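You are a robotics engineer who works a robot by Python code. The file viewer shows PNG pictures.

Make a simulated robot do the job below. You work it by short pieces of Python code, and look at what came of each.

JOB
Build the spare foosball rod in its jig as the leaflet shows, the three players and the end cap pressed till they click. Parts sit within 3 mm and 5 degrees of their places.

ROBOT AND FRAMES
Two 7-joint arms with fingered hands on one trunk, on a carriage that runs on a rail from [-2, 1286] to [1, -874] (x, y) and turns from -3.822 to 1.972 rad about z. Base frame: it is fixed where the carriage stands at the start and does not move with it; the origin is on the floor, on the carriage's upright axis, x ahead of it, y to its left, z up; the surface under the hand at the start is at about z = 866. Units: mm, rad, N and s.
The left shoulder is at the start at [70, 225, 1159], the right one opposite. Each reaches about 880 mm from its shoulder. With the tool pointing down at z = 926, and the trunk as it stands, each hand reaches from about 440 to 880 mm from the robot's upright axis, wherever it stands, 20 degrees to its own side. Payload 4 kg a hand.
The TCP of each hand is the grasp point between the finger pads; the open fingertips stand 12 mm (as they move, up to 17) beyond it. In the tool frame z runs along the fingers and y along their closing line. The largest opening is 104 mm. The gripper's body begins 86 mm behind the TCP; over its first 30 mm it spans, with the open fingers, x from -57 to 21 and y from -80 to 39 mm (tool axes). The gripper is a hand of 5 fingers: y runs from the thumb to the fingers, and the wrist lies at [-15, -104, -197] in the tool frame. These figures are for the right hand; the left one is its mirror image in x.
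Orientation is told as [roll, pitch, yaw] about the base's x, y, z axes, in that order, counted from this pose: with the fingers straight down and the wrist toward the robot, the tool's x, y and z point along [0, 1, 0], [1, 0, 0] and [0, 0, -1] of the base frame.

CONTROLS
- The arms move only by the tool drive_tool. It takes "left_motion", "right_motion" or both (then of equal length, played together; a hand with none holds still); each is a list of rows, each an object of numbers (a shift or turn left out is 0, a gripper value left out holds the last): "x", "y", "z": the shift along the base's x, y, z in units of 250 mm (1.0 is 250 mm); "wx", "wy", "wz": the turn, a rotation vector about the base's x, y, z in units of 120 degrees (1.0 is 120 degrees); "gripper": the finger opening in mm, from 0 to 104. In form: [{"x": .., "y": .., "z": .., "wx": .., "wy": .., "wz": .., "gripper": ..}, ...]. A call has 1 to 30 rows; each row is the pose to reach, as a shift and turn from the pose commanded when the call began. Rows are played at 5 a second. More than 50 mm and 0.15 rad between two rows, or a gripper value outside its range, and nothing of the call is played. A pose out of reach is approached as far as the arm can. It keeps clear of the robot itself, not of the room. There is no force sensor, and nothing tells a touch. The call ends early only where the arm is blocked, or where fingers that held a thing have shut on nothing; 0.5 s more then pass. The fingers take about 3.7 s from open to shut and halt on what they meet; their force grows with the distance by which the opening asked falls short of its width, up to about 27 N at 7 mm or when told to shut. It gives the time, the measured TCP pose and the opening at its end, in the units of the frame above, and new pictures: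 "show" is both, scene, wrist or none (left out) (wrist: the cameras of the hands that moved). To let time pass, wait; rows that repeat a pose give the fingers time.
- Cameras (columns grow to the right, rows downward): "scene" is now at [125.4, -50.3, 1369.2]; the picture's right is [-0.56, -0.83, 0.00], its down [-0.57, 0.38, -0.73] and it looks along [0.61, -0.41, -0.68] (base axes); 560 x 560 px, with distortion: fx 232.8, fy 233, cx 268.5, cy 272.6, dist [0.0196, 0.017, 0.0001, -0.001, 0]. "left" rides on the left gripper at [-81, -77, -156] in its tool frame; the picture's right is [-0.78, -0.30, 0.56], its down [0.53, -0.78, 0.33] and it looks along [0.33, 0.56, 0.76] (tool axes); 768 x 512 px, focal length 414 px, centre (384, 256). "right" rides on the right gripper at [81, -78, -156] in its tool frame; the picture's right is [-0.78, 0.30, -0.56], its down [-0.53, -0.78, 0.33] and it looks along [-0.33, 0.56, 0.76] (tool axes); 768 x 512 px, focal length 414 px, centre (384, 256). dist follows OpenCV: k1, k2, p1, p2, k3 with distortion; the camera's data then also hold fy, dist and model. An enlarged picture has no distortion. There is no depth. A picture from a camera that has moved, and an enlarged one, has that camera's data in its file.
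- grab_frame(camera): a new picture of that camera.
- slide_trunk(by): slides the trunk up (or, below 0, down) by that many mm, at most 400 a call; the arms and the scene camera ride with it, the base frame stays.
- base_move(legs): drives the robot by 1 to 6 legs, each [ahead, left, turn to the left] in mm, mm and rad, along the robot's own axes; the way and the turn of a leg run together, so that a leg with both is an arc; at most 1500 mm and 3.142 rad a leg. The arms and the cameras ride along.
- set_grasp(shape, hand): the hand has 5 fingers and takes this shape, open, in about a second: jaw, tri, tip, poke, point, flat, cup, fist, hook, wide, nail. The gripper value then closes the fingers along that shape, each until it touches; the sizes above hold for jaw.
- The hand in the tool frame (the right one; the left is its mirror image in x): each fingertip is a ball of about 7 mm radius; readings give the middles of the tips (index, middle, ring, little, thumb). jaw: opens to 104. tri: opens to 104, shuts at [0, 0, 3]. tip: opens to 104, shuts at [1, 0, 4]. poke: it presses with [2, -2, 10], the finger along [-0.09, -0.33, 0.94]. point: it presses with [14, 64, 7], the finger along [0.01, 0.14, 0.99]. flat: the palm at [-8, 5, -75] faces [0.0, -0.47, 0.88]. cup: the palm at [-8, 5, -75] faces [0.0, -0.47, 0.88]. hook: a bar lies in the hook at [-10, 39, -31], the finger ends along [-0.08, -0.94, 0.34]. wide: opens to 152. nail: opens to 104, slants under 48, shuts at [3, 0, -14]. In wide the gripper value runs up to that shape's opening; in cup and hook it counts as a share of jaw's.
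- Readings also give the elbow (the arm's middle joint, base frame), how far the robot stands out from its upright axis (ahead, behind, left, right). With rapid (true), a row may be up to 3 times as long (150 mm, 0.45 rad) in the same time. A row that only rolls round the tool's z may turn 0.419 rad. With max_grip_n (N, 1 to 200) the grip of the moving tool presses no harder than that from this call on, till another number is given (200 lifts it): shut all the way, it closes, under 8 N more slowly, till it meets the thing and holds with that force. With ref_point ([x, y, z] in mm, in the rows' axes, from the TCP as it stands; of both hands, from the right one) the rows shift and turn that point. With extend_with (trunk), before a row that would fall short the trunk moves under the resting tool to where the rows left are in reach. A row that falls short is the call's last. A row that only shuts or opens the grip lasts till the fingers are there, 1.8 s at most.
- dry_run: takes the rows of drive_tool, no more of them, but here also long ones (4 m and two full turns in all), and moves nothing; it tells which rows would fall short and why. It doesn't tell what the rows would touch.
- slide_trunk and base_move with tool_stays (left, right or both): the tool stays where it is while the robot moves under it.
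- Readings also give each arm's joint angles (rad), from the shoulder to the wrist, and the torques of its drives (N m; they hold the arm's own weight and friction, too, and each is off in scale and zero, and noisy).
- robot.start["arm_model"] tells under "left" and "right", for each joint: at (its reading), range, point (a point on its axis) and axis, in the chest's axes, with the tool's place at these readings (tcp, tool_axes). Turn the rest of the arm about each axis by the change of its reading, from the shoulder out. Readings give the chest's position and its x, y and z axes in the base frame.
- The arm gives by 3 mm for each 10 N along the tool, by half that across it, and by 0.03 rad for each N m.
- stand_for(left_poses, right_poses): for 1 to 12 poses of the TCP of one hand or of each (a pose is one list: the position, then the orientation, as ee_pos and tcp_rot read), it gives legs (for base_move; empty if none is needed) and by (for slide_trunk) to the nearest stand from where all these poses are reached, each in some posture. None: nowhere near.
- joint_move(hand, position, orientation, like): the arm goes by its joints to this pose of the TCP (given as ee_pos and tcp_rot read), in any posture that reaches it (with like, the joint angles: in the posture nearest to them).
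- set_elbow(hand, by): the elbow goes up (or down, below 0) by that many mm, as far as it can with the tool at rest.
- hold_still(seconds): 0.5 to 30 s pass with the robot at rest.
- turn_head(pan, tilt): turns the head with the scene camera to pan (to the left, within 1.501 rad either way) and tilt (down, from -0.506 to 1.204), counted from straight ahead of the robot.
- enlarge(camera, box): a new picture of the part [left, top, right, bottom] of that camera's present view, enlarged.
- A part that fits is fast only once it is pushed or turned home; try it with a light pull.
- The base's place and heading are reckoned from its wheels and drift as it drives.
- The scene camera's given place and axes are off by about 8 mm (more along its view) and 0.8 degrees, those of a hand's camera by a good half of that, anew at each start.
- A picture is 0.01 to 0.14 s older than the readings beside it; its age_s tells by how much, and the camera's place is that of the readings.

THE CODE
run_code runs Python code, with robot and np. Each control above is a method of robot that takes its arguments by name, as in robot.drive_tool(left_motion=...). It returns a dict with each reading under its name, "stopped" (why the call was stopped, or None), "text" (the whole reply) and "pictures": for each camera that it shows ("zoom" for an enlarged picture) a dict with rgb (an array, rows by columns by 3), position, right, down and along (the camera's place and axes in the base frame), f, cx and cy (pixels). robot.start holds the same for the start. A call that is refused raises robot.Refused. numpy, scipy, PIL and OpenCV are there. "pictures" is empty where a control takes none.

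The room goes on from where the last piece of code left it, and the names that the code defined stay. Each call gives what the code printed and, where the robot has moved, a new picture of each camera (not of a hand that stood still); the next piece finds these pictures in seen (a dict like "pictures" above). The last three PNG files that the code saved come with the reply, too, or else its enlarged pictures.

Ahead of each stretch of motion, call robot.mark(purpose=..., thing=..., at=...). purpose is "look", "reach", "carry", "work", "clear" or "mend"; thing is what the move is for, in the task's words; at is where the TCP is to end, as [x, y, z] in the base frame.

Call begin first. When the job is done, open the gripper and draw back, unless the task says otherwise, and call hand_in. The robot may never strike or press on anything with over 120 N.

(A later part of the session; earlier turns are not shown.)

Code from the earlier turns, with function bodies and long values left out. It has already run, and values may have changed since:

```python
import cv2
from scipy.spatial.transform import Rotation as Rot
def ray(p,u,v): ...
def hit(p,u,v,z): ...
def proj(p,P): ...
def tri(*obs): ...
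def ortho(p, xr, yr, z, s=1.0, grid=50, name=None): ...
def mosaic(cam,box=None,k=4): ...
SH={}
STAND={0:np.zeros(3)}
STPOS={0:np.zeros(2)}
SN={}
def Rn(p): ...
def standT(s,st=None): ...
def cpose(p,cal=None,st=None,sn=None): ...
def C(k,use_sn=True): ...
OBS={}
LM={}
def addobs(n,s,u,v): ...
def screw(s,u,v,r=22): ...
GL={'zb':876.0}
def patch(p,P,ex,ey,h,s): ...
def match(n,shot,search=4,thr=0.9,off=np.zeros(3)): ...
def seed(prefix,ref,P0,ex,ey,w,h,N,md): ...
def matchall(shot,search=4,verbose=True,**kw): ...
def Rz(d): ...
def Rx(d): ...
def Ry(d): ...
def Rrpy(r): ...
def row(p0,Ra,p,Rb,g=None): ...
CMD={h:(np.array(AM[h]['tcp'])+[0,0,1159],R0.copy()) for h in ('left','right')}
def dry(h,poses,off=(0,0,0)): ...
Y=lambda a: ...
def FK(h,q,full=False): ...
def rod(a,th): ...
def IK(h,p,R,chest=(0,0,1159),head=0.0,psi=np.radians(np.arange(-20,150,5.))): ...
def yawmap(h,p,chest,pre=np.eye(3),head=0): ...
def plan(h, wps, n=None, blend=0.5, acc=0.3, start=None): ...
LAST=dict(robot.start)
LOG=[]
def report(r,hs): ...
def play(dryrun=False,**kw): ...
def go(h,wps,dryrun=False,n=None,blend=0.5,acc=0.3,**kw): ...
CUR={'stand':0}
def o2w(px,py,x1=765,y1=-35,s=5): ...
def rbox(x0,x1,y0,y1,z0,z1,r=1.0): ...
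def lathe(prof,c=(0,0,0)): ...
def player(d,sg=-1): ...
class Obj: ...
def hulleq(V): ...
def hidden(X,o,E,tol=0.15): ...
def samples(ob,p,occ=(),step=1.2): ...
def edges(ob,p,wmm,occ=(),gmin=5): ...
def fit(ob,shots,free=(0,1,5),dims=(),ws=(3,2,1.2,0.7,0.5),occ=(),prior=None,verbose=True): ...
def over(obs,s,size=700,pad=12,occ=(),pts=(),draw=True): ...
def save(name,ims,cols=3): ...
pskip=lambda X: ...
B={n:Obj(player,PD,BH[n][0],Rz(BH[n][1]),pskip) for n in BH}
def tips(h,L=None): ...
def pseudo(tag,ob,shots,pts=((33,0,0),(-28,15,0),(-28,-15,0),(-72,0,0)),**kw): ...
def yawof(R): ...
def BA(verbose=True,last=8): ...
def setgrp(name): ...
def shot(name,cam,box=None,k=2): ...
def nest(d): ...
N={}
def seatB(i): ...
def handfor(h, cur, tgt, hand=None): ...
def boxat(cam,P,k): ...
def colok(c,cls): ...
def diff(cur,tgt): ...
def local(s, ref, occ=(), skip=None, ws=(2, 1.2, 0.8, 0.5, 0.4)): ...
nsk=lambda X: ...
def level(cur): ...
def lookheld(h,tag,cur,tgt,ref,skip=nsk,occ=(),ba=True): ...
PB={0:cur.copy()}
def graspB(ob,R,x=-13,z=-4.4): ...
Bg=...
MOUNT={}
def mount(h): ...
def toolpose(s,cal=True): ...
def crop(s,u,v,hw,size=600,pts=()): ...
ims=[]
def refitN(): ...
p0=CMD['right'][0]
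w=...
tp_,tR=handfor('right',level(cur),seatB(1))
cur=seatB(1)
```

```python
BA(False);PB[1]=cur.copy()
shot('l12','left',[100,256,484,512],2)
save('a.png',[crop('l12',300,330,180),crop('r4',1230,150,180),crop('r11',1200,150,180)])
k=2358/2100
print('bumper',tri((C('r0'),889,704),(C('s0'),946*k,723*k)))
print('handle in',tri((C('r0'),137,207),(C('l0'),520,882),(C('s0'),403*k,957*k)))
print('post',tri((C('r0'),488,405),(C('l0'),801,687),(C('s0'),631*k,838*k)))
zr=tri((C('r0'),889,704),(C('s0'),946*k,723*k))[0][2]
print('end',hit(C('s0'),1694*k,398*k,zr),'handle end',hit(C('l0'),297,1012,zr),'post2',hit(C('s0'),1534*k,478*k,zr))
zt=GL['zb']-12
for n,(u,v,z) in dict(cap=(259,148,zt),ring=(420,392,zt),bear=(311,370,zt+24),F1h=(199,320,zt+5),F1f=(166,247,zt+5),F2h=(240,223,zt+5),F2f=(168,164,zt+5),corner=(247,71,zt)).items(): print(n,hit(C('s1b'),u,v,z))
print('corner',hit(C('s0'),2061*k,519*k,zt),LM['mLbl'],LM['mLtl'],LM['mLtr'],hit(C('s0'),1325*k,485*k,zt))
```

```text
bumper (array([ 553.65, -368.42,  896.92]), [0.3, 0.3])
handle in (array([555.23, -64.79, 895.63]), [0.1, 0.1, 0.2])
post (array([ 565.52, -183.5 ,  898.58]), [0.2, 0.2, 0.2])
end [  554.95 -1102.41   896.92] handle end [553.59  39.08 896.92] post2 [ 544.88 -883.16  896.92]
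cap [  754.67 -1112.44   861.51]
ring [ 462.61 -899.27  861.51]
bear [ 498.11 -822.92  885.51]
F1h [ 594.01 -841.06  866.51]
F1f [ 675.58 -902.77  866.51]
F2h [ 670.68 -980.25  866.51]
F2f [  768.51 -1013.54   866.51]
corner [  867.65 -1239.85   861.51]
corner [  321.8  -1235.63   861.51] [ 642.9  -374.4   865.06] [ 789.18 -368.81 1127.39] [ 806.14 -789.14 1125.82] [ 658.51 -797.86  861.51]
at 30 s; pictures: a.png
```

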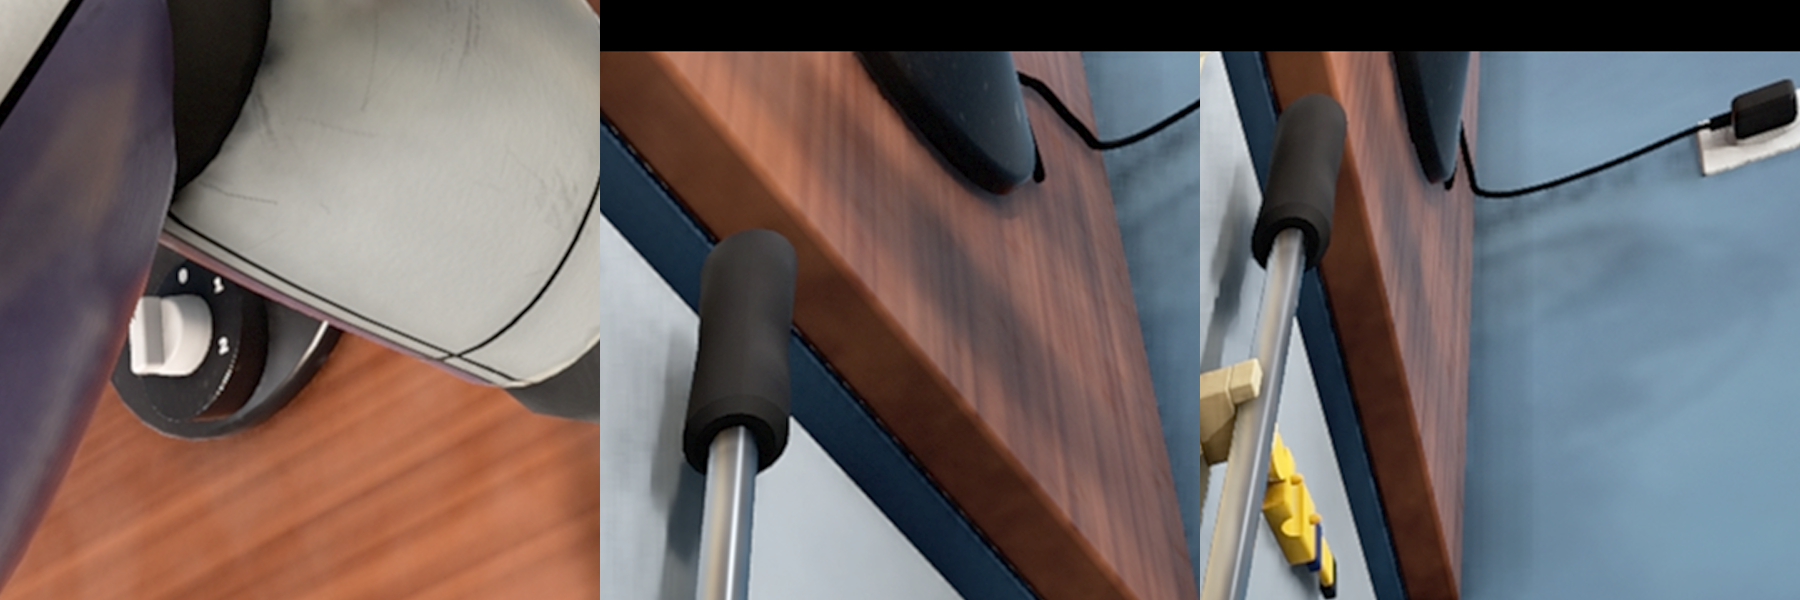

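```python
print('appliance',hit(C('l12'),250,380,880))
ob=B['B1'];fit(ob,['s1','l1','r0','r1','r8'],(0,1,2,5))
a=yawof(ob.R);gp,gR=graspB(ob,Rz(a)@Y(90),z=-4.2);print(gp)
p0,Ra=CMD['right'];pl,Rl=CMD['left']
def both(wl,wr,dryrun=False,n=None,blend=0.5,acc=0.3,**kw):
    n=n or max(len(plan('left',wl,None,blend,acc)),len(plan('right',wr,None,blend,acc)));print(n,'rows')
    return play(dryrun,left=plan('left',wl,n,blend,acc),right=plan('right',wr,n,blend,acc),**kw)
wr=[(p0+[0,0,25],None,46,14),(p0+[15,40,62],Ry(-20)@Y(76),46),((560,-320,975),Y(5),46),(gp+[-8,-20,70],Rz(6)@gR,46),(gp+[0,0,28],gR,46,20)]
wl=[((425,110,1240),None,None)]
t=both(wl,wr,dryrun=True);print(t)
if 'fall short' not in t:
    robot.mark(purpose='clear',thing='second player back half',at=(p0+[0,0,30]).tolist())
    r=play(right=[(p0,Ra,46)])
    robot.mark(purpose='reach',thing='third player back half',at=gp.tolist())
    r=both(wl,wr)
    shot('r13','right',None,2);shot('s13','scene',[120,225,405,318],6)
    q=ob.copy();fit(q,['r13','s13'],(0,1,2,5))
    PB[1]=seatB(1);fit(PB[1],['s13'],(0,1,5),occ=[N[1]]);diff(PB[1],seatB(1))
    save('a.png',[over([q],'r13',600,25),over([q],'s13',600,45),over([PB[1],N[1]],'s13',600)])
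```

```text
appliance [580.19 461.33 880.  ]
p [665.05 -80.79 874.42] rpy [   0.      0.   -160.81] n [196, 216, 194, 204, 127] med 0.09 sd [0.06 0.03 0.06 0.04] {}
[677.04 -76.62 873.62]
27 rows
every row is in reach
left fingertips at the last pose, as now bent (base frame): [[483.0, 104.0, 1237.0], [484.0, 121.0, 1236.0], [485.0, 138.0, 1240.0], [482.0, 153.0, 1259.0], [366.0, 110.0, 1238.0]]
right fingertips at the last pose, as now bent (base frame): [[684.0, -96.0, 898.0], [669.0, -77.0, 961.0], [652.0, -81.0, 968.0], [640.0, -83.0, 973.0], [670.0, -57.0, 899.0]]
right t 31.5 pos [420.4, -582.7, 903.0] err [-0.49 -0.02  0.25] rot err [-0.96  1.9   5.09] grip 45.9
  q [-0.265, 1.262, 0.468, 1.326, 1.977, -1.553, -2.033] tau [8.02, 20.37, 6.53, 2.28, 0.78, 0.11, 0.11] elbow [61.8, -551.0, 1061.1] chest [0.2, -0.3, 1158.3]
  tips [[-0.4, 29.4, 4.1], [-8.3, -3.7, -47.0], [-24.7, -7.3, -56.1], [-37.2, -8.3, -61.8], [0.0, -30.8, 3.4]]
right joints allow a turn about the tool's z of [3.491, -1.396]
27 rows
left t 37.7 pos [424.8, 109.9, 1241.4] err [-0.2 -0.1  1.4] rot err [ 0.  1. -1.] grip 103.7
  q [2.225, 0.686, -1.353, 2.011, -1.468, 1.77, -1.805] tau [12.75, -4.12, 5.1, -2.55, -0.87, -0.24, -0.04] elbow [287.3, 424.7, 1327.9] chest [0.2, -0.2, 1158.2]
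  tips [[-5.2, 58.3, 2.5], [11.3, 59.5, 3.5], [28.1, 60.5, -0.1], [43.3, 57.3, -19.3], [0.2, -58.5, 1.3]]
right t 37.7 pos [678.0, -77.1, 901.7] err [ 0.96 -0.48  0.08] rot err [3.11 3.21 3.84] grip 45.9
  q [1.312, 0.003, -1.232, 0.897, 0.56, -1.934, 1.923] tau [29.26, -1.12, 3.92, 2.74, -0.43, -0.12, 0.06] elbow [399.5, -208.3, 1080.0] chest [0.2, -0.2, 1158.2]
  tips [[-0.4, 29.4, 4.1], [-8.3, -3.7, -47.0], [-24.5, -7.5, -55.6], [-37.2, -8.3, -61.8], [0.0, -30.8, 3.4]]
left joints allow a turn about the tool's z of [1.047, -2.094]
right joints allow a turn about the tool's z of [0.349, -3.142]
p [665.16 -80.52 874.33] rpy [   0.      0.   -160.08] n [151, 170] med 0.32 sd [0.11 0.07 0.14 0.09] {}
p [ 435.54 -583.81  903.47] rpy [ 0.    0.   -1.11] n [180] med 0.10 sd [0.1  0.1  0.12] {}
part - target [ 0.4  -0.59  0.  ] rot [ 0.    0.   -1.12]
at 38 s; pictures: scene, right, left, a.png
```

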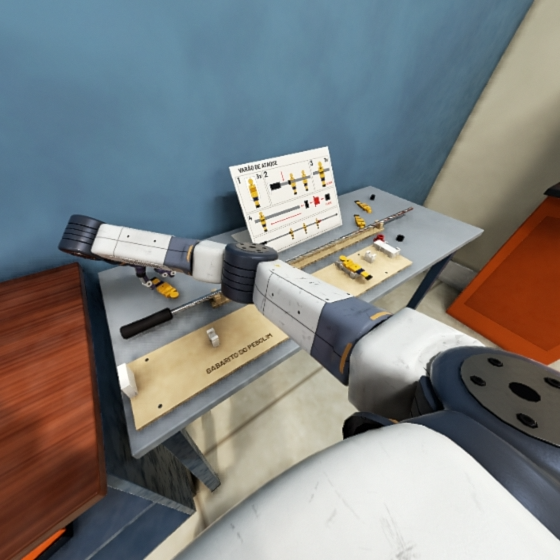

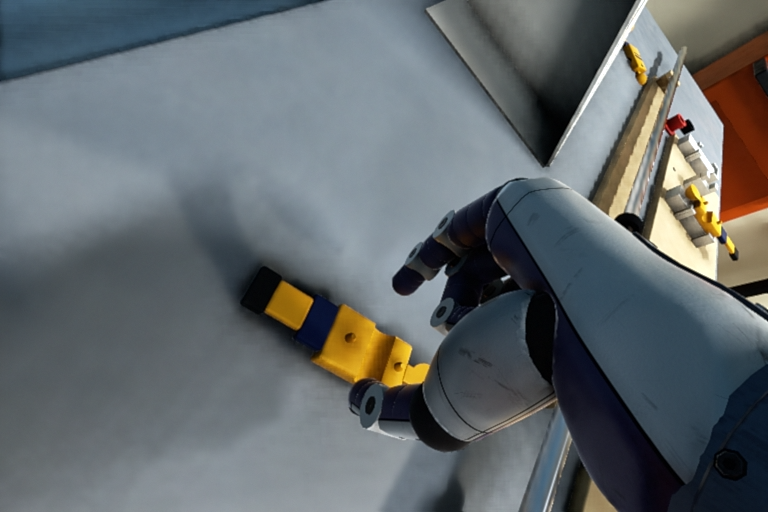

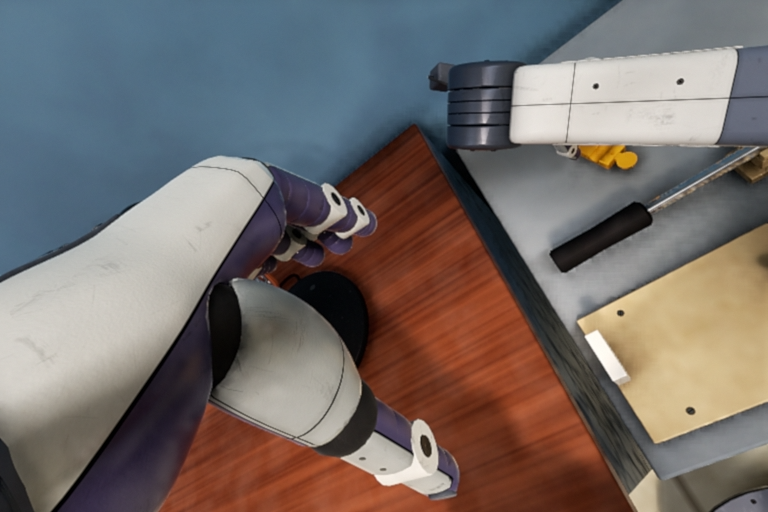

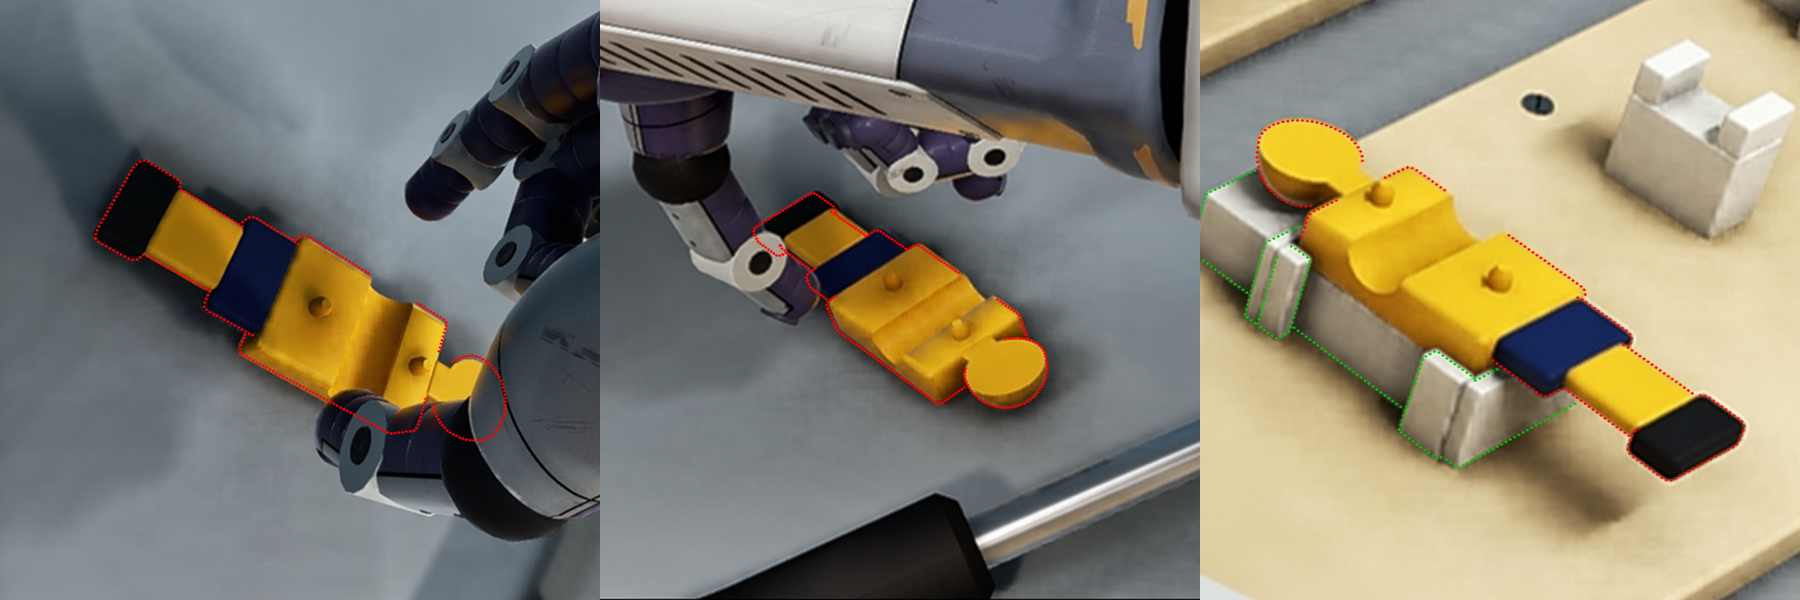

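```python
shot('l13','left',[500,100,768,460],3);matchall('l13',5)
pseudo('B1',B['B1'],['r13'])
addobs('mLback','r13',*(np.array([425.5,9.5])-[384,256])*SH['r13']['f']/413.8+[SH['r13']['cx'],SH['r13']['cy']])
u=OBS['mLback'].pop('r13');print(u,proj(C('r13'),LM['mLback']))
PB[0]=seatB(0);fit(PB[0],['s8'],(0,1,5),occ=[N[0]])
pseudo('PB0',PB[0],['s8','r11','r12','r13'],occ=[N[0]])
BA(last=5)
ob=B['B1'];fit(ob,['s1','l1','r0','r1','r8','r13'],(0,1,2,5))
a=yawof(ob.R);gp,gR=graspB(ob,Rz(a)@Y(90),z=-4.2);print(gp)
r=go('right',[(gp+[0,0,10],gR,46,12),(gp,gR,46,8)])
shot('r14','right',[192,160,576,416],2)
q=ob.copy();fit(q,['r14'],(0,1,5));tp=tips('right')[[0,4]];print([(x-q.p)@q.R for x in tp])
if np.linalg.norm(q.p-ob.p)<3:
    r=play(right=[(*CMD['right'],24)],max_grip_n=15)
    shot('r15','right',[192,160,576,416],2);shot('s15','scene',boxat('scene',ob.p,6),6)
    Bg=ob.copy();fit(Bg,['r15','s15'],range(6),prior=[3,3,1,.01,.01,.05])
    tp=[(x,7) for x in tips('right')[[0,4]]];print([(x-Bg.p)@Bg.R for x,_ in tp])
    save('a.png',[over([Bg],s,600,25,pts=tp) for s in ('r15','s15')])
```

```text
l13 scr 2 [-0.03  0.56  0.99] [0.11 0.19 0.  ]
p [664.95 -79.66 874.58] rpy [   0.46    0.12 -160.67] n [160] med 0.06 sd [0.12 0.23 0.5  0.82 0.58 0.24] {}
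[851.01  18.94] [849.87  18.13]
p [ 435.99 -393.46  903.47] rpy [ 0.    0.   -0.29] n [198] med 0.11 sd [0.1  0.08 0.1 ] {}
p [ 436.19 -393.65  903.26] rpy [ 0.44 -0.3  -0.09] n [175] med 0.07 sd [1.06 1.16 1.61 0.59 0.37 0.28] {}
p [ 435.47 -393.62  904.25] rpy [0.53 0.11 0.29] n [184] med 0.06 sd [0.43 0.82 0.37 0.33 0.2  0.45] {}
p [ 434.99 -394.87  903.61] rpy [0.58 0.09 0.2 ] n [182] med 0.06 sd [0.46 0.83 0.36 0.35 0.18 0.44] {}
too few edges
scene [15.79  8.47 -9.43  9.83  5.1   3.74] sd [1.87 1.88 1.8  1.07 1.29 1.22]
left [-3.48 -0.04 -0.14  0.57  3.26  7.32] sd [1.91 1.83 1.8  1.12 1.08 1.19]
right [ 7.77  2.38 -1.65 -3.99  1.19 -4.75] sd [1.09 0.87 1.24 0.75 0.55 0.93]
r11 5 rms 0.17 [ 0.26 -0.09  0.41 -0.29 -0.19 -0.16]
r12 4 rms 0.12 [ 0.55 -0.31  0.13  0.1   0.29  0.27]
s12b 41 rms 0.07 [-0.3  -0.1  -0.   -0.07 -0.07 -0.05]
r13 8 rms 0.23 [-0.62  0.07 -1.34  0.01 -0.4  -0.45]
l13 2 rms 0.18 [-0.01 -0.36  0.39  0.16 -0.01 -0.17]
zb 873.01 +- 1.18
p [665.37 -80.23 874.14] rpy [   0.      0.   -160.81] n [195, 216, 193, 206, 127, 160] med 0.08 sd [0.05 0.03 0.05 0.03] {}
[677.37 -76.06 873.34]
7 rows
right t 39.4 pos [677.4, -75.7, 873.8] err [0.03 0.36 0.46] rot err [3.11 3.21 4.86] grip 45.9
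  q [1.271, -0.007, -1.241, 0.871, 0.536, -1.89, 1.936] tau [30.35, -1.68, 3.69, 2.48, -0.37, -0.15, 0.06] elbow [399.6, -205.6, 1066.4] chest [0.2, -0.3, 1158.2]
  tips [[-0.4, 29.4, 4.1], [-8.3, -3.7, -47.0], [-24.5, -7.5, -55.6], [-37.2, -8.3, -61.8], [0.0, -30.8, 3.4]]
right joints allow a turn about the tool's z of [0.349, -2.967]
p [664.01 -79.33 874.14] rpy [   0.      0.   -160.89] n [132] med 0.12 sd [0.14 0.12 0.15] {}
[array([-13.61,  30.34,  -4.56]), array([-13.64, -29.86,  -3.62])]
right t 41.0 pos [677.6, -75.9, 874.0] err [0.23 0.16 0.66] rot err [3.11 3.21 4.86] grip 28.9
  q [1.272, -0.005, -1.241, 0.871, 0.538, -1.89, 1.936] tau [29.74, -1.34, 3.8, 2.83, -0.37, -0.19, 0.1] elbow [399.6, -205.6, 1066.4] chest [0.2, -0.3, 1158.2]
  tips [[1.2, 18.9, 2.5], [-8.4, -3.6, -52.7], [-24.1, -7.0, -61.4], [-35.4, -7.9, -67.1], [0.2, -22.3, 3.5]]
right joints allow a turn about the tool's z of [0.349, -2.967]
p [664.65 -79.26 875.63] rpy [   0.2     0.38 -159.28] n [103, 121] med 0.20 sd [0.15 0.09 0.2  0.47 0.23 0.1 ] {}
[array([-14.05,  20.33,  -4.38]), array([-13.95, -20.89,  -5.06])]
at 41 s; pictures: scene, right, a.png
```

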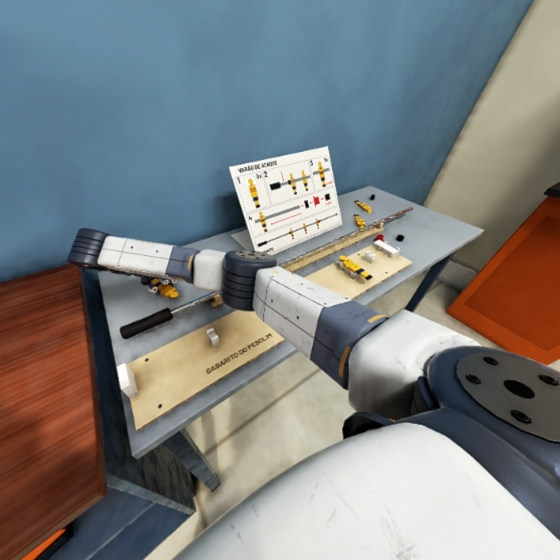

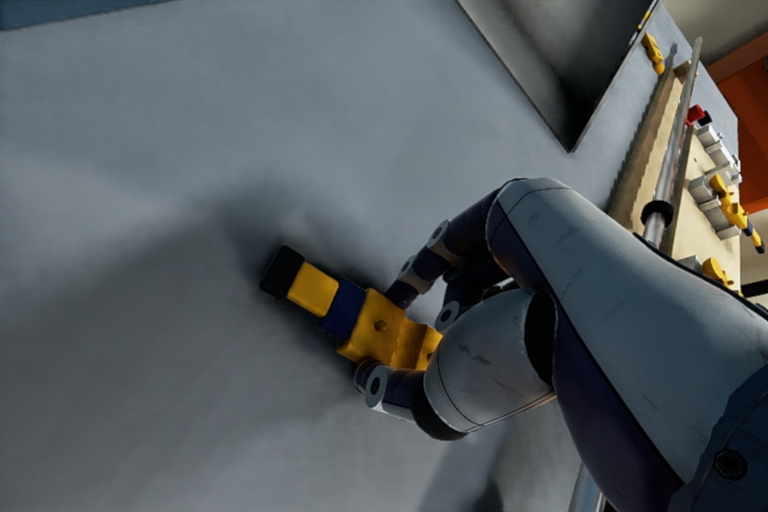

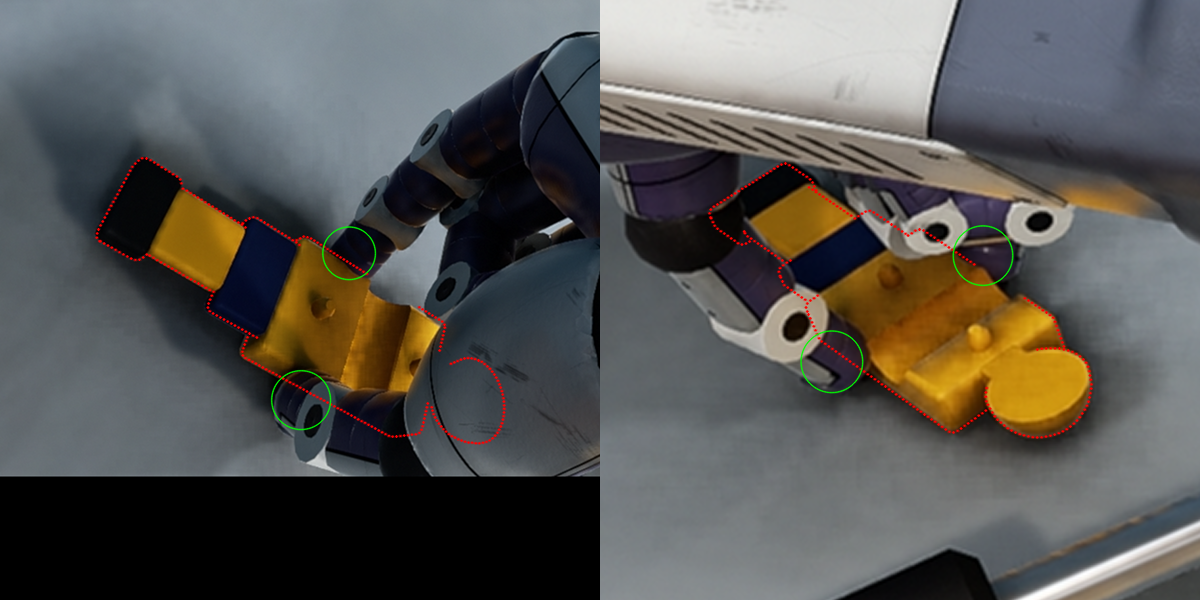

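```python
for n in OBS:
    if n.startswith('PB0'): OBS[n].pop('r13',None)
BA(False);refitN()
tp_,tR=handfor('right',level(Bg),seatB(2));print(tp_)
p0,Ra=CMD['right']
robot.mark(purpose='carry',thing='third player back half',at=tp_.tolist())
w=[(p0+[0,0,22],None,None,15),(p0+[-10,-8,66],Rz(8)@Ra,None,35),((560,-170,965),Y(15)),(tp_+[0,600,55],tR)]
t=go('right',w,dryrun=True);print(t)
if 'fall short' not in t:
    r=go('right',w)
    before=dict(LAST)
    r=robot.base_move(legs=[[0,-600,0]]);print(r['text'])
```

```text
p [ 430.2  -393.09  890.42] rpy [0.   0.   0.05] n [288, 242] med 0.06 sd [0.08 0.07 0.14 0.09] {}
p [ 430.25 -582.85  890.42] rpy [0.   0.   0.01] n [162, 278] med 0.11 sd [0.05 0.07 0.12] {}
p [ 430.52 -772.71  890.42] rpy [0.   0.   0.07] n [254, 260] med 0.09 sd [0.04 0.06 0.12] {}
[ 422.68 -771.22  901.03]
25 rows
every row is in reach
right fingertips at the last pose, as now bent (base frame): [[422.0, -152.0, 953.0], [430.0, -176.0, 1009.0], [446.0, -179.0, 1017.0], [458.0, -180.0, 1023.0], [422.0, -193.0, 953.0]]
25 rows
right t 46.3 pos [422.7, -172.0, 956.5] err [ 0.02 -0.78  0.47] rot err [ 3.92 -3.1   0.65] grip 28.2
  q [1.216, 1.105, -1.168, 2.082, 1.854, -1.189, -0.654] tau [16.37, 3.63, 6.29, 1.21, 0.51, 0.45, 0.07] elbow [229.5, -520.6, 1110.2] chest [0.3, -0.3, 1158.7]
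  tips [[-0.6, 19.4, 4.0], [-8.3, -1.7, -59.1], [-25.3, -4.0, -66.0], [-37.9, -6.2, -70.8], [0.2, -22.3, 3.5]]
right joints allow a turn about the tool's z of [2.967, -2.793]
t: 50.1
left_ee_pos: [426.0, -491.3, 1239.5]
left_tcp_rot: [0.0, 0.001, -0.001]
left_grip_width: 103.7
left_shape: jaw
left_fingertips: [[-5.2, 58.3, 2.5], [11.3, 59.5, 3.5], [28.1, 60.5, -0.1], [43.3, 57.3, -19.3], [0.2, -58.5, 1.3]]
left_joint angles: [2.224, 0.686, -1.353, 2.012, -1.47, 1.77, -1.805]
left_joint torques: [12.84, -4.4, 4.95, -2.71, -0.86, -0.16, -0.03]
left_elbow: [285.4, -174.4, 1330.8]
right_ee_pos: [423.7, -773.1, 956.3]
right_tcp_rot: [-0.001, -0.004, 1.544]
right_grip_width: 28.2
right_shape: tip
right_fingertips: [[-0.6, 19.4, 4.0], [-8.3, -1.7, -59.1], [-25.3, -4.0, -66.0], [-37.9, -6.2, -70.8], [0.2, -22.3, 3.5]]
right_joint angles: [1.216, 1.103, -1.168, 2.08, 1.854, -1.189, -0.653]
right_joint torques: [17.27, 3.46, 6.36, 1.11, 0.52, 0.51, 0.07]
right_elbow: [232.2, -1122.5, 1110.7]
trunk travel left (down, up): [-654.0, 286.0]
robot x, y, heading: [1.9, -601.5, 0.0]
stands out: [501.0, 228.0, 2107.0, 595.0]
chest position: [0.6, -601.4, 1160.3]
chest axes: [[1.0, -0.0001, -0.0001], [0.0001, 1.0, 0.0007], [0.0001, -0.0007, 1.0]]
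head pan, tilt: [-0.588, 0.75]
at 50 s; pictures: scene, right, left
```

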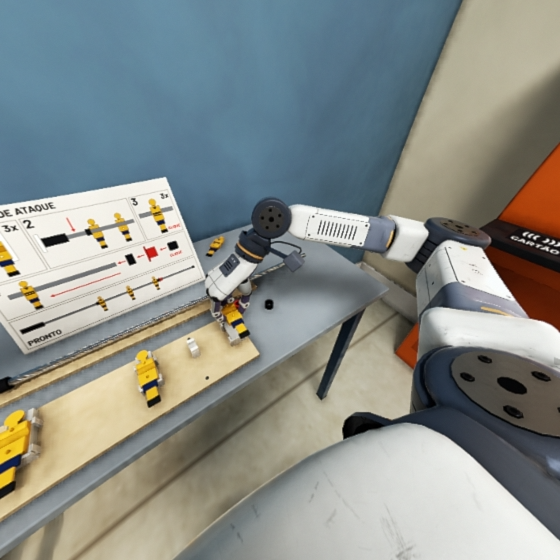

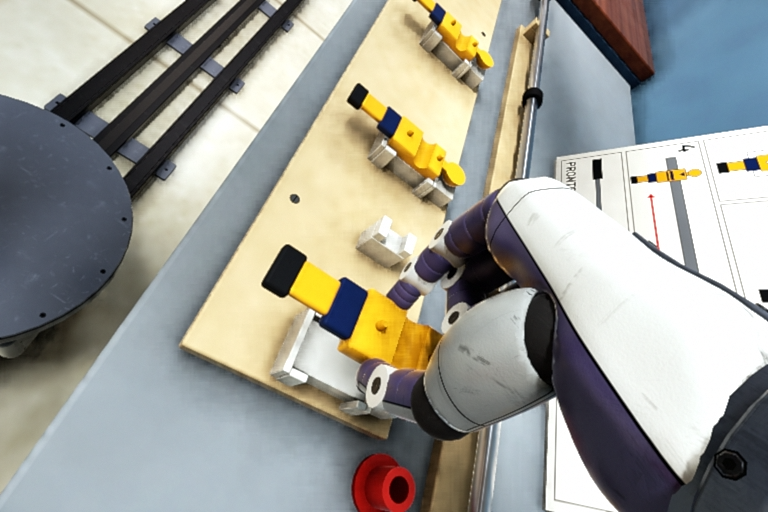

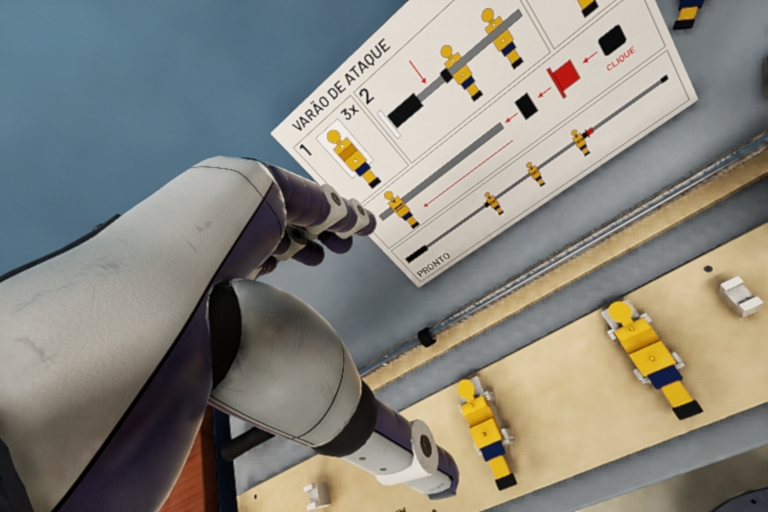

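```python
def newstand(r,before,sid):
    d=np.mean([np.array(r[k])-before[k] for k in ('chest position','left_ee_pos','right_ee_pos')],0);d[2]=0;print('shift',d)
    for h in CMD: CMD[h]=(CMD[h][0]+d,CMD[h][1])
    STAND[sid]=STAND[CUR['stand']].copy();STPOS[sid]=np.array(r['chest position'][:2]);CUR['stand']=sid;report(r,[])
newstand(r,before,1)
shot('s16','scene',[0,165,300,500],5);shot('r16','right',None,2);shot('l16','left',[230,0,768,512],3)
for s in ('s16','r16','l16'): matchall(s,9,thr=0.92)
BA(last=3)
save('a.png',[crop('s16',760,230,200,700)])
```

```text
shift [   0.73 -601.1     0.  ]
s16 lf 39 [ 0.24 -0.51  1.  ] [1.46 0.05 0.01]
s16 scr 1 [ 1.6  -0.3   0.99] [0. 0. 0.]
r16 lf 12 [2.17 1.84 0.99] [0.3  0.15 0.01]
r16 scr 2 [4.31 0.17 0.97] [1.21 0.37 0.01]
l16 lf 44 [ 0.96 -1.36  1.  ] [1.16 0.63 0.01]
l16 scr 1 [ 4.5  -2.46  0.99] [0. 0. 0.]
scene [15.85  9.05 -9.77  9.49  5.05  3.87] sd [1.49 1.54 1.46 0.88 1.14 1.12]
left [-3.98  1.22 -0.81  0.25  3.34  7.79] sd [1.6  1.42 1.57 1.01 0.92 1.06]
right [ 7.54  2.69 -2.29 -4.04  1.11 -4.72] sd [0.99 0.9  1.2  0.75 0.53 0.91]
stand 1 [-0.65  0.72  0.46] [0.77 1.05 1.29]
s16 40 rms 0.08 [-0.1   0.01 -0.15  0.13 -0.03  0.06]
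r16 14 rms 0.12 [ 1.24 -1.78 -0.32 -0.1  -0.    0.85]
l16 45 rms 0.07 [-0.66  0.5   0.52 -0.04  0.04 -0.1 ]
zb 872.84 +- 1.15
at 50 s; pictures: a.png
```

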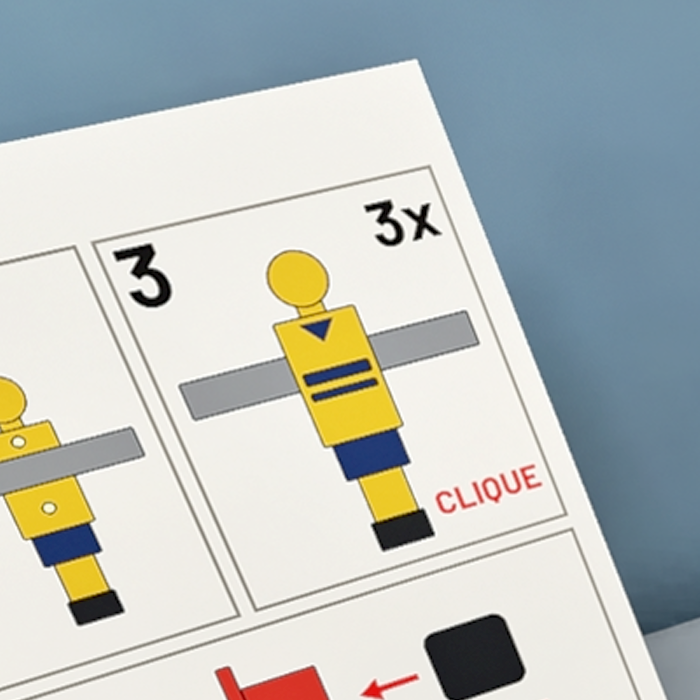

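```python
PB[1]=seatB(1);fit(PB[1],['s13','s16','r16','l16'],(0,1,2,5),occ=[N[1]]);fit(PB[0],['s8','s16','r16','l16'],(0,1,2,5),occ=[N[0]])
pseudo('PB1',PB[1],['s13','s16','r16','l16'],occ=[N[1]],verbose=False);pseudo('PB0',PB[0],['s16','r16','l16'],occ=[N[0]],verbose=False)
cur=seatB(2);cur.p+=[0,-1,55];fit(cur,['r16','s16'],range(6))
pseudo('N2',N[2],['s0','r0','r16'],pts=((-27,-19,4),(-27,19,4),(10,-15,-15)),occ=[])
BA(last=3);refitN()
for i in (0,1): fit(PB[i],['s16','r16','l16'],range(6),occ=[N[i]]);diff(PB[i],seatB(i))
fit(cur,['r16','s16'],range(6));diff(cur,seatB(2))
tp_,tR=handfor('right',level(cur),seatB(2))
r=go('right',[(tp_+[0,0,25],tR,None,20),(tp_+[0,0,7],tR,None,10)])
cur=seatB(2);cur.p+=[0,0,7];ps=lookheld('right','17',cur,seatB(2),N[2])
```

```text
p [ 435.55 -582.73  903.5 ] rpy [ 0.    0.   -1.06] n [206, 230, 205, 244] med 0.13 sd [0.05 0.04 0.05 0.05] {}
p [ 435.96 -392.63  903.52] rpy [ 0.    0.   -0.16] n [199, 244, 138, 232] med 0.14 sd [0.05 0.04 0.05 0.05] {}
p [ 435.57 -773.31  956.21] rpy [ 0.66  0.1  -2.08] n [127, 147] med 0.06 sd [0.08 0.12 0.19 0.75 0.22 0.11] {}
p [ 431.43 -775.15  888.91] rpy [-0.28 -0.31  0.3 ] n [256] med 0.06 sd [0.48 1.09 0.73 0.28 0.16 0.21] {}
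p [ 430.68 -773.32  889.98] rpy [-0.37 -0.03  0.08] n [253] med 0.07 sd [0.25 0.78 0.76 0.42 0.2  0.18] {}
p [ 430.78 -771.85  889.47] rpy [-0.62  0.4   0.11] n [157] med 0.08 sd [0.29 0.23 0.8  0.4  0.36 0.17] {}
scene [15.84  8.94 -9.95  9.5   5.09  3.9 ] sd [1.36 1.48 1.42 0.85 1.05 1.1 ]
left [-4.32  1.11 -0.97  0.31  3.25  7.83] sd [1.47 1.3  1.49 0.96 0.85 1.03]
right [ 7.37  2.66 -2.59 -4.09  1.12 -4.68] sd [0.96 0.87 1.13 0.71 0.52 0.89]
stand 1 [-0.64  0.24  0.77] [0.74 0.83 1.11]
s16 48 rms 0.08 [ 0.01  0.02 -0.15  0.16 -0.01  0.11]
r16 25 rms 0.14 [ 1.01 -1.83 -0.32 -0.18 -0.02  1.  ]
l16 53 rms 0.08 [-0.51  0.46  0.69  0.02  0.02 -0.06]
zb 872.70 +- 1.12
p [ 430.22 -393.13  890.16] rpy [0.   0.   0.05] n [289, 243] med 0.06 sd [0.08 0.07 0.14 0.09] {}
p [ 430.38 -583.12  890.16] rpy [0.   0.   0.04] n [161, 281] med 0.11 sd [0.05 0.07 0.12] {}
p [ 430.69 -773.3   890.16] rpy [0.  0.  0.1] n [256, 258] med 0.10 sd [0.04 0.06 0.12] {}
p [ 435.92 -392.86  903.43] rpy [ 0.2  -0.23 -0.2 ] n [245, 139, 232] med 0.10 sd [0.06 0.06 0.07 0.26 0.09 0.07] {}
part - target [0.52 0.26 0.37] rot [ 0.2  -0.23 -0.25]
p [ 435.57 -582.9   903.46] rpy [-0.97 -0.2  -1.02] n [231, 204, 243] med 0.08 sd [0.05 0.04 0.07 0.32 0.08 0.05] {}
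part - target [0.01 0.22 0.4 ] rot [-0.97 -0.19 -1.06]
p [ 435.7  -773.59  956.05] rpy [ 0.8   0.09 -2.05] n [125, 148] med 0.07 sd [0.09 0.12 0.19 0.75 0.22 0.11] {}
part - target [-0.18 -0.3  52.99] rot [ 0.8   0.07 -2.15]
7 rows
right t 51.8 pos [423.2, -772.7, 910.7] err [-0.33 -0.2   0.66] rot err [ 1.98  2.02 -3.81] grip 28.2
  q [1.124, 1.093, -1.204, 2.054, 1.799, -1.131, -0.742] tau [16.67, 4.34, 6.28, 1.86, 0.48, 0.49, 0.05] elbow [230.1, -1118.4, 1091.9] chest [0.5, -600.9, 1160.3]
  tips [[-0.6, 19.4, 4.0], [-8.3, -1.7, -59.1], [-25.3, -4.0, -66.0], [-37.9, -6.2, -70.8], [0.2, -22.3, 3.5]]
right joints allow a turn about the tool's z of [2.967, -2.793]
r17 lf 10 [-0.45 -0.57  0.99] [0.12 0.07 0.01]
r17 scr 2 [-1.38 -0.23  0.97] [0.62 0.4  0.02]
part - target [-0.5   0.6   6.53] rot [ 1.43  0.2  -0.16]
local r17 [-0.18  0.63  0.29] 45
local s17 [-0.02  0.64  0.1 ] 80
p [ 435.51 -773.35  909.37] rpy [ 1.29  0.18 -0.05] n [134, 143] med 0.09 sd [0.09 0.12 0.2  0.79 0.23 0.11] {}
part - target [-0.38 -0.06  6.31] rot [ 1.29  0.18 -0.15]
at 52 s; pictures: scene, right, a.png
```

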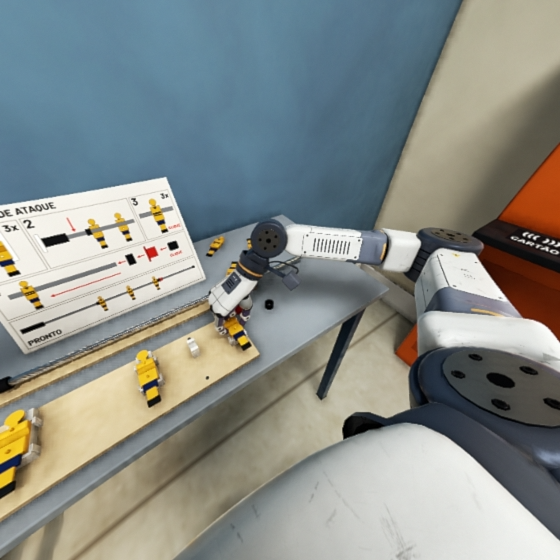

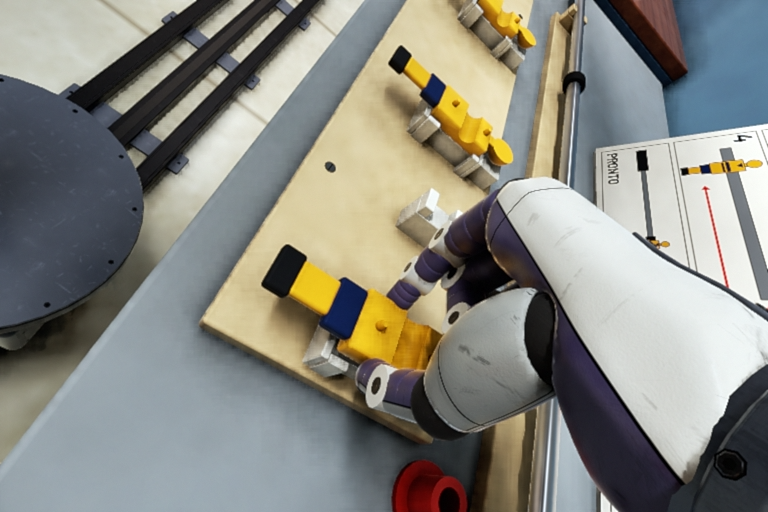

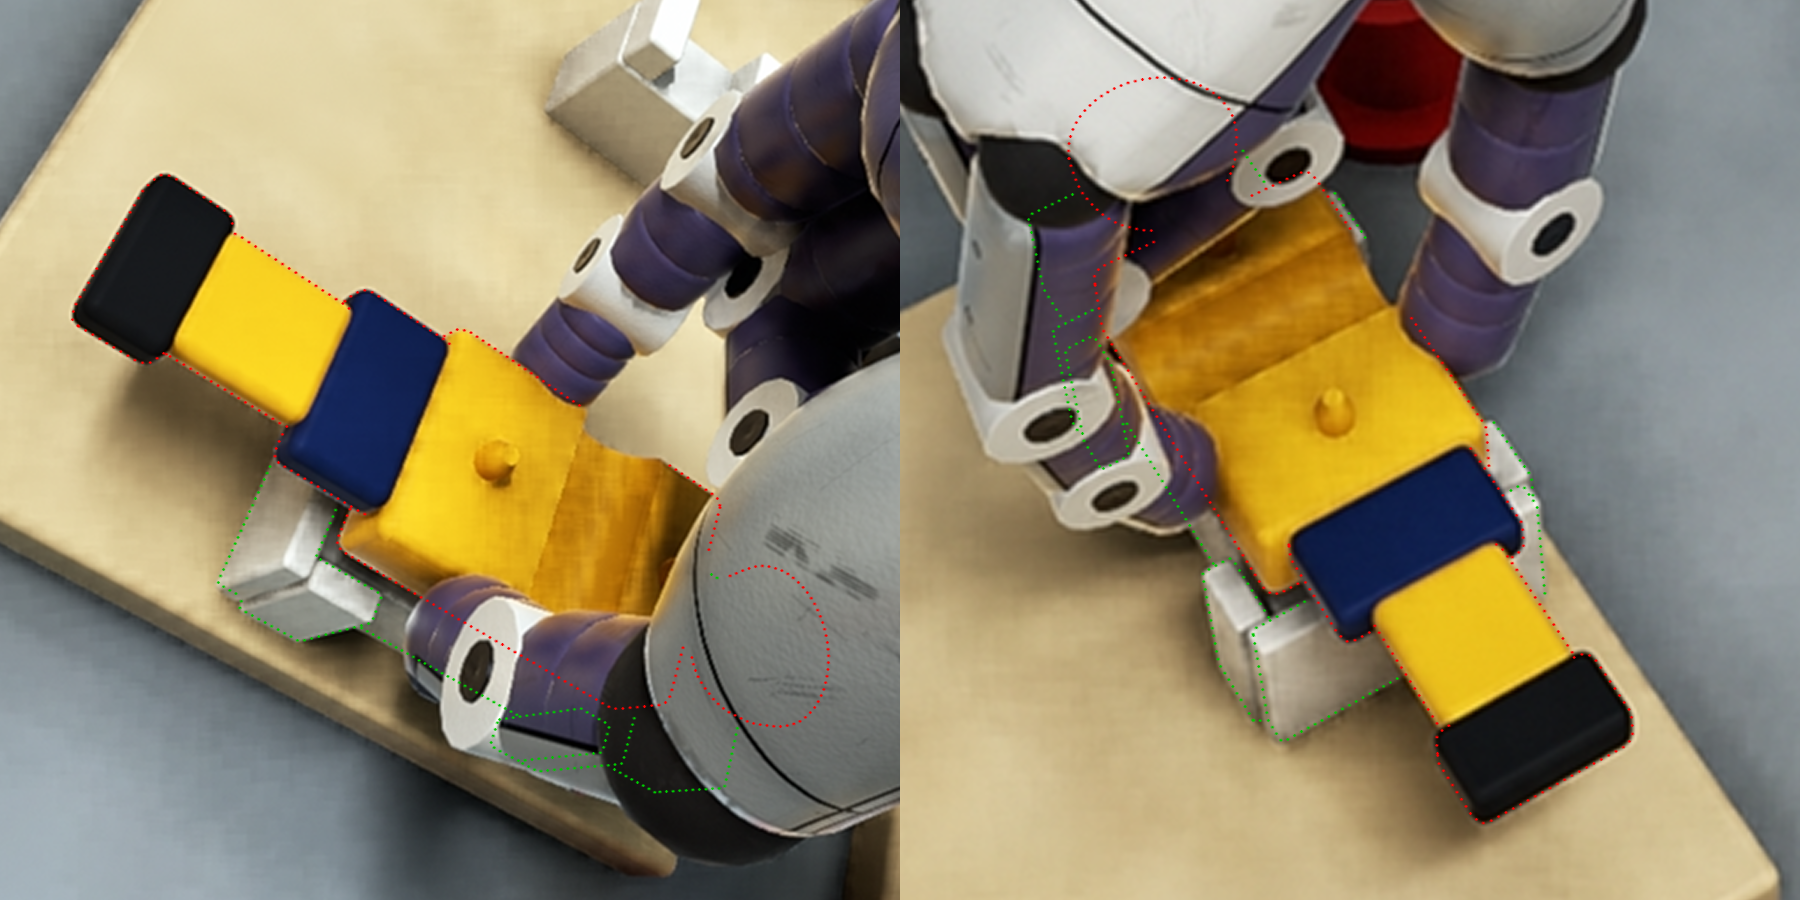

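```python
tp_,tR=handfor('right',level(cur),seatB(2))
r=go('right',[(tp_+[0,0,5],tR,None,3),(tp_+[0,0,-0.1],tR,None,3)],blend=0.2,acc=0.6)
cur=seatB(2);ps=lookheld('right','18',cur,seatB(2),N[2])
```

```text
4 rows
right t 52.8 pos [423.8, -772.5, 904.4] err [-0.1  -0.02  0.77] rot err [1.97 2.03 1.57] grip 28.2
  q [1.114, 1.089, -1.208, 2.046, 1.798, -1.127, -0.761] tau [16.35, 4.24, 6.14, 2.03, 0.48, 0.5, 0.12] elbow [231.9, -1119.5, 1087.2] chest [0.6, -600.9, 1160.3]
  tips [[-0.6, 19.4, 4.0], [-8.3, -1.7, -59.1], [-25.3, -4.0, -66.0], [-37.9, -6.2, -70.8], [0.2, -22.3, 3.5]]
right joints allow a turn about the tool's z of [2.967, -2.793]
r18 lf 10 [-0.21  0.42  0.99] [0.12 0.06 0.01]
r18 scr 1 [0.13 0.28 0.99] [0. 0. 0.]
part - target [0.45 0.17 0.97] rot [1.22 0.25 0.36]
local r18 [-0.38  0.5   0.51] 42
local s18 [-0.02  0.64  0.17] 92
p [ 436.55 -773.8   903.92] rpy [0.82 0.08 0.42] n [122, 135] med 0.08 sd [0.09 0.14 0.23 0.88 0.26 0.13] {}
part - target [ 0.67 -0.51  0.86] rot [0.82 0.08 0.32]
at 53 s; pictures: scene, right, a.png
```

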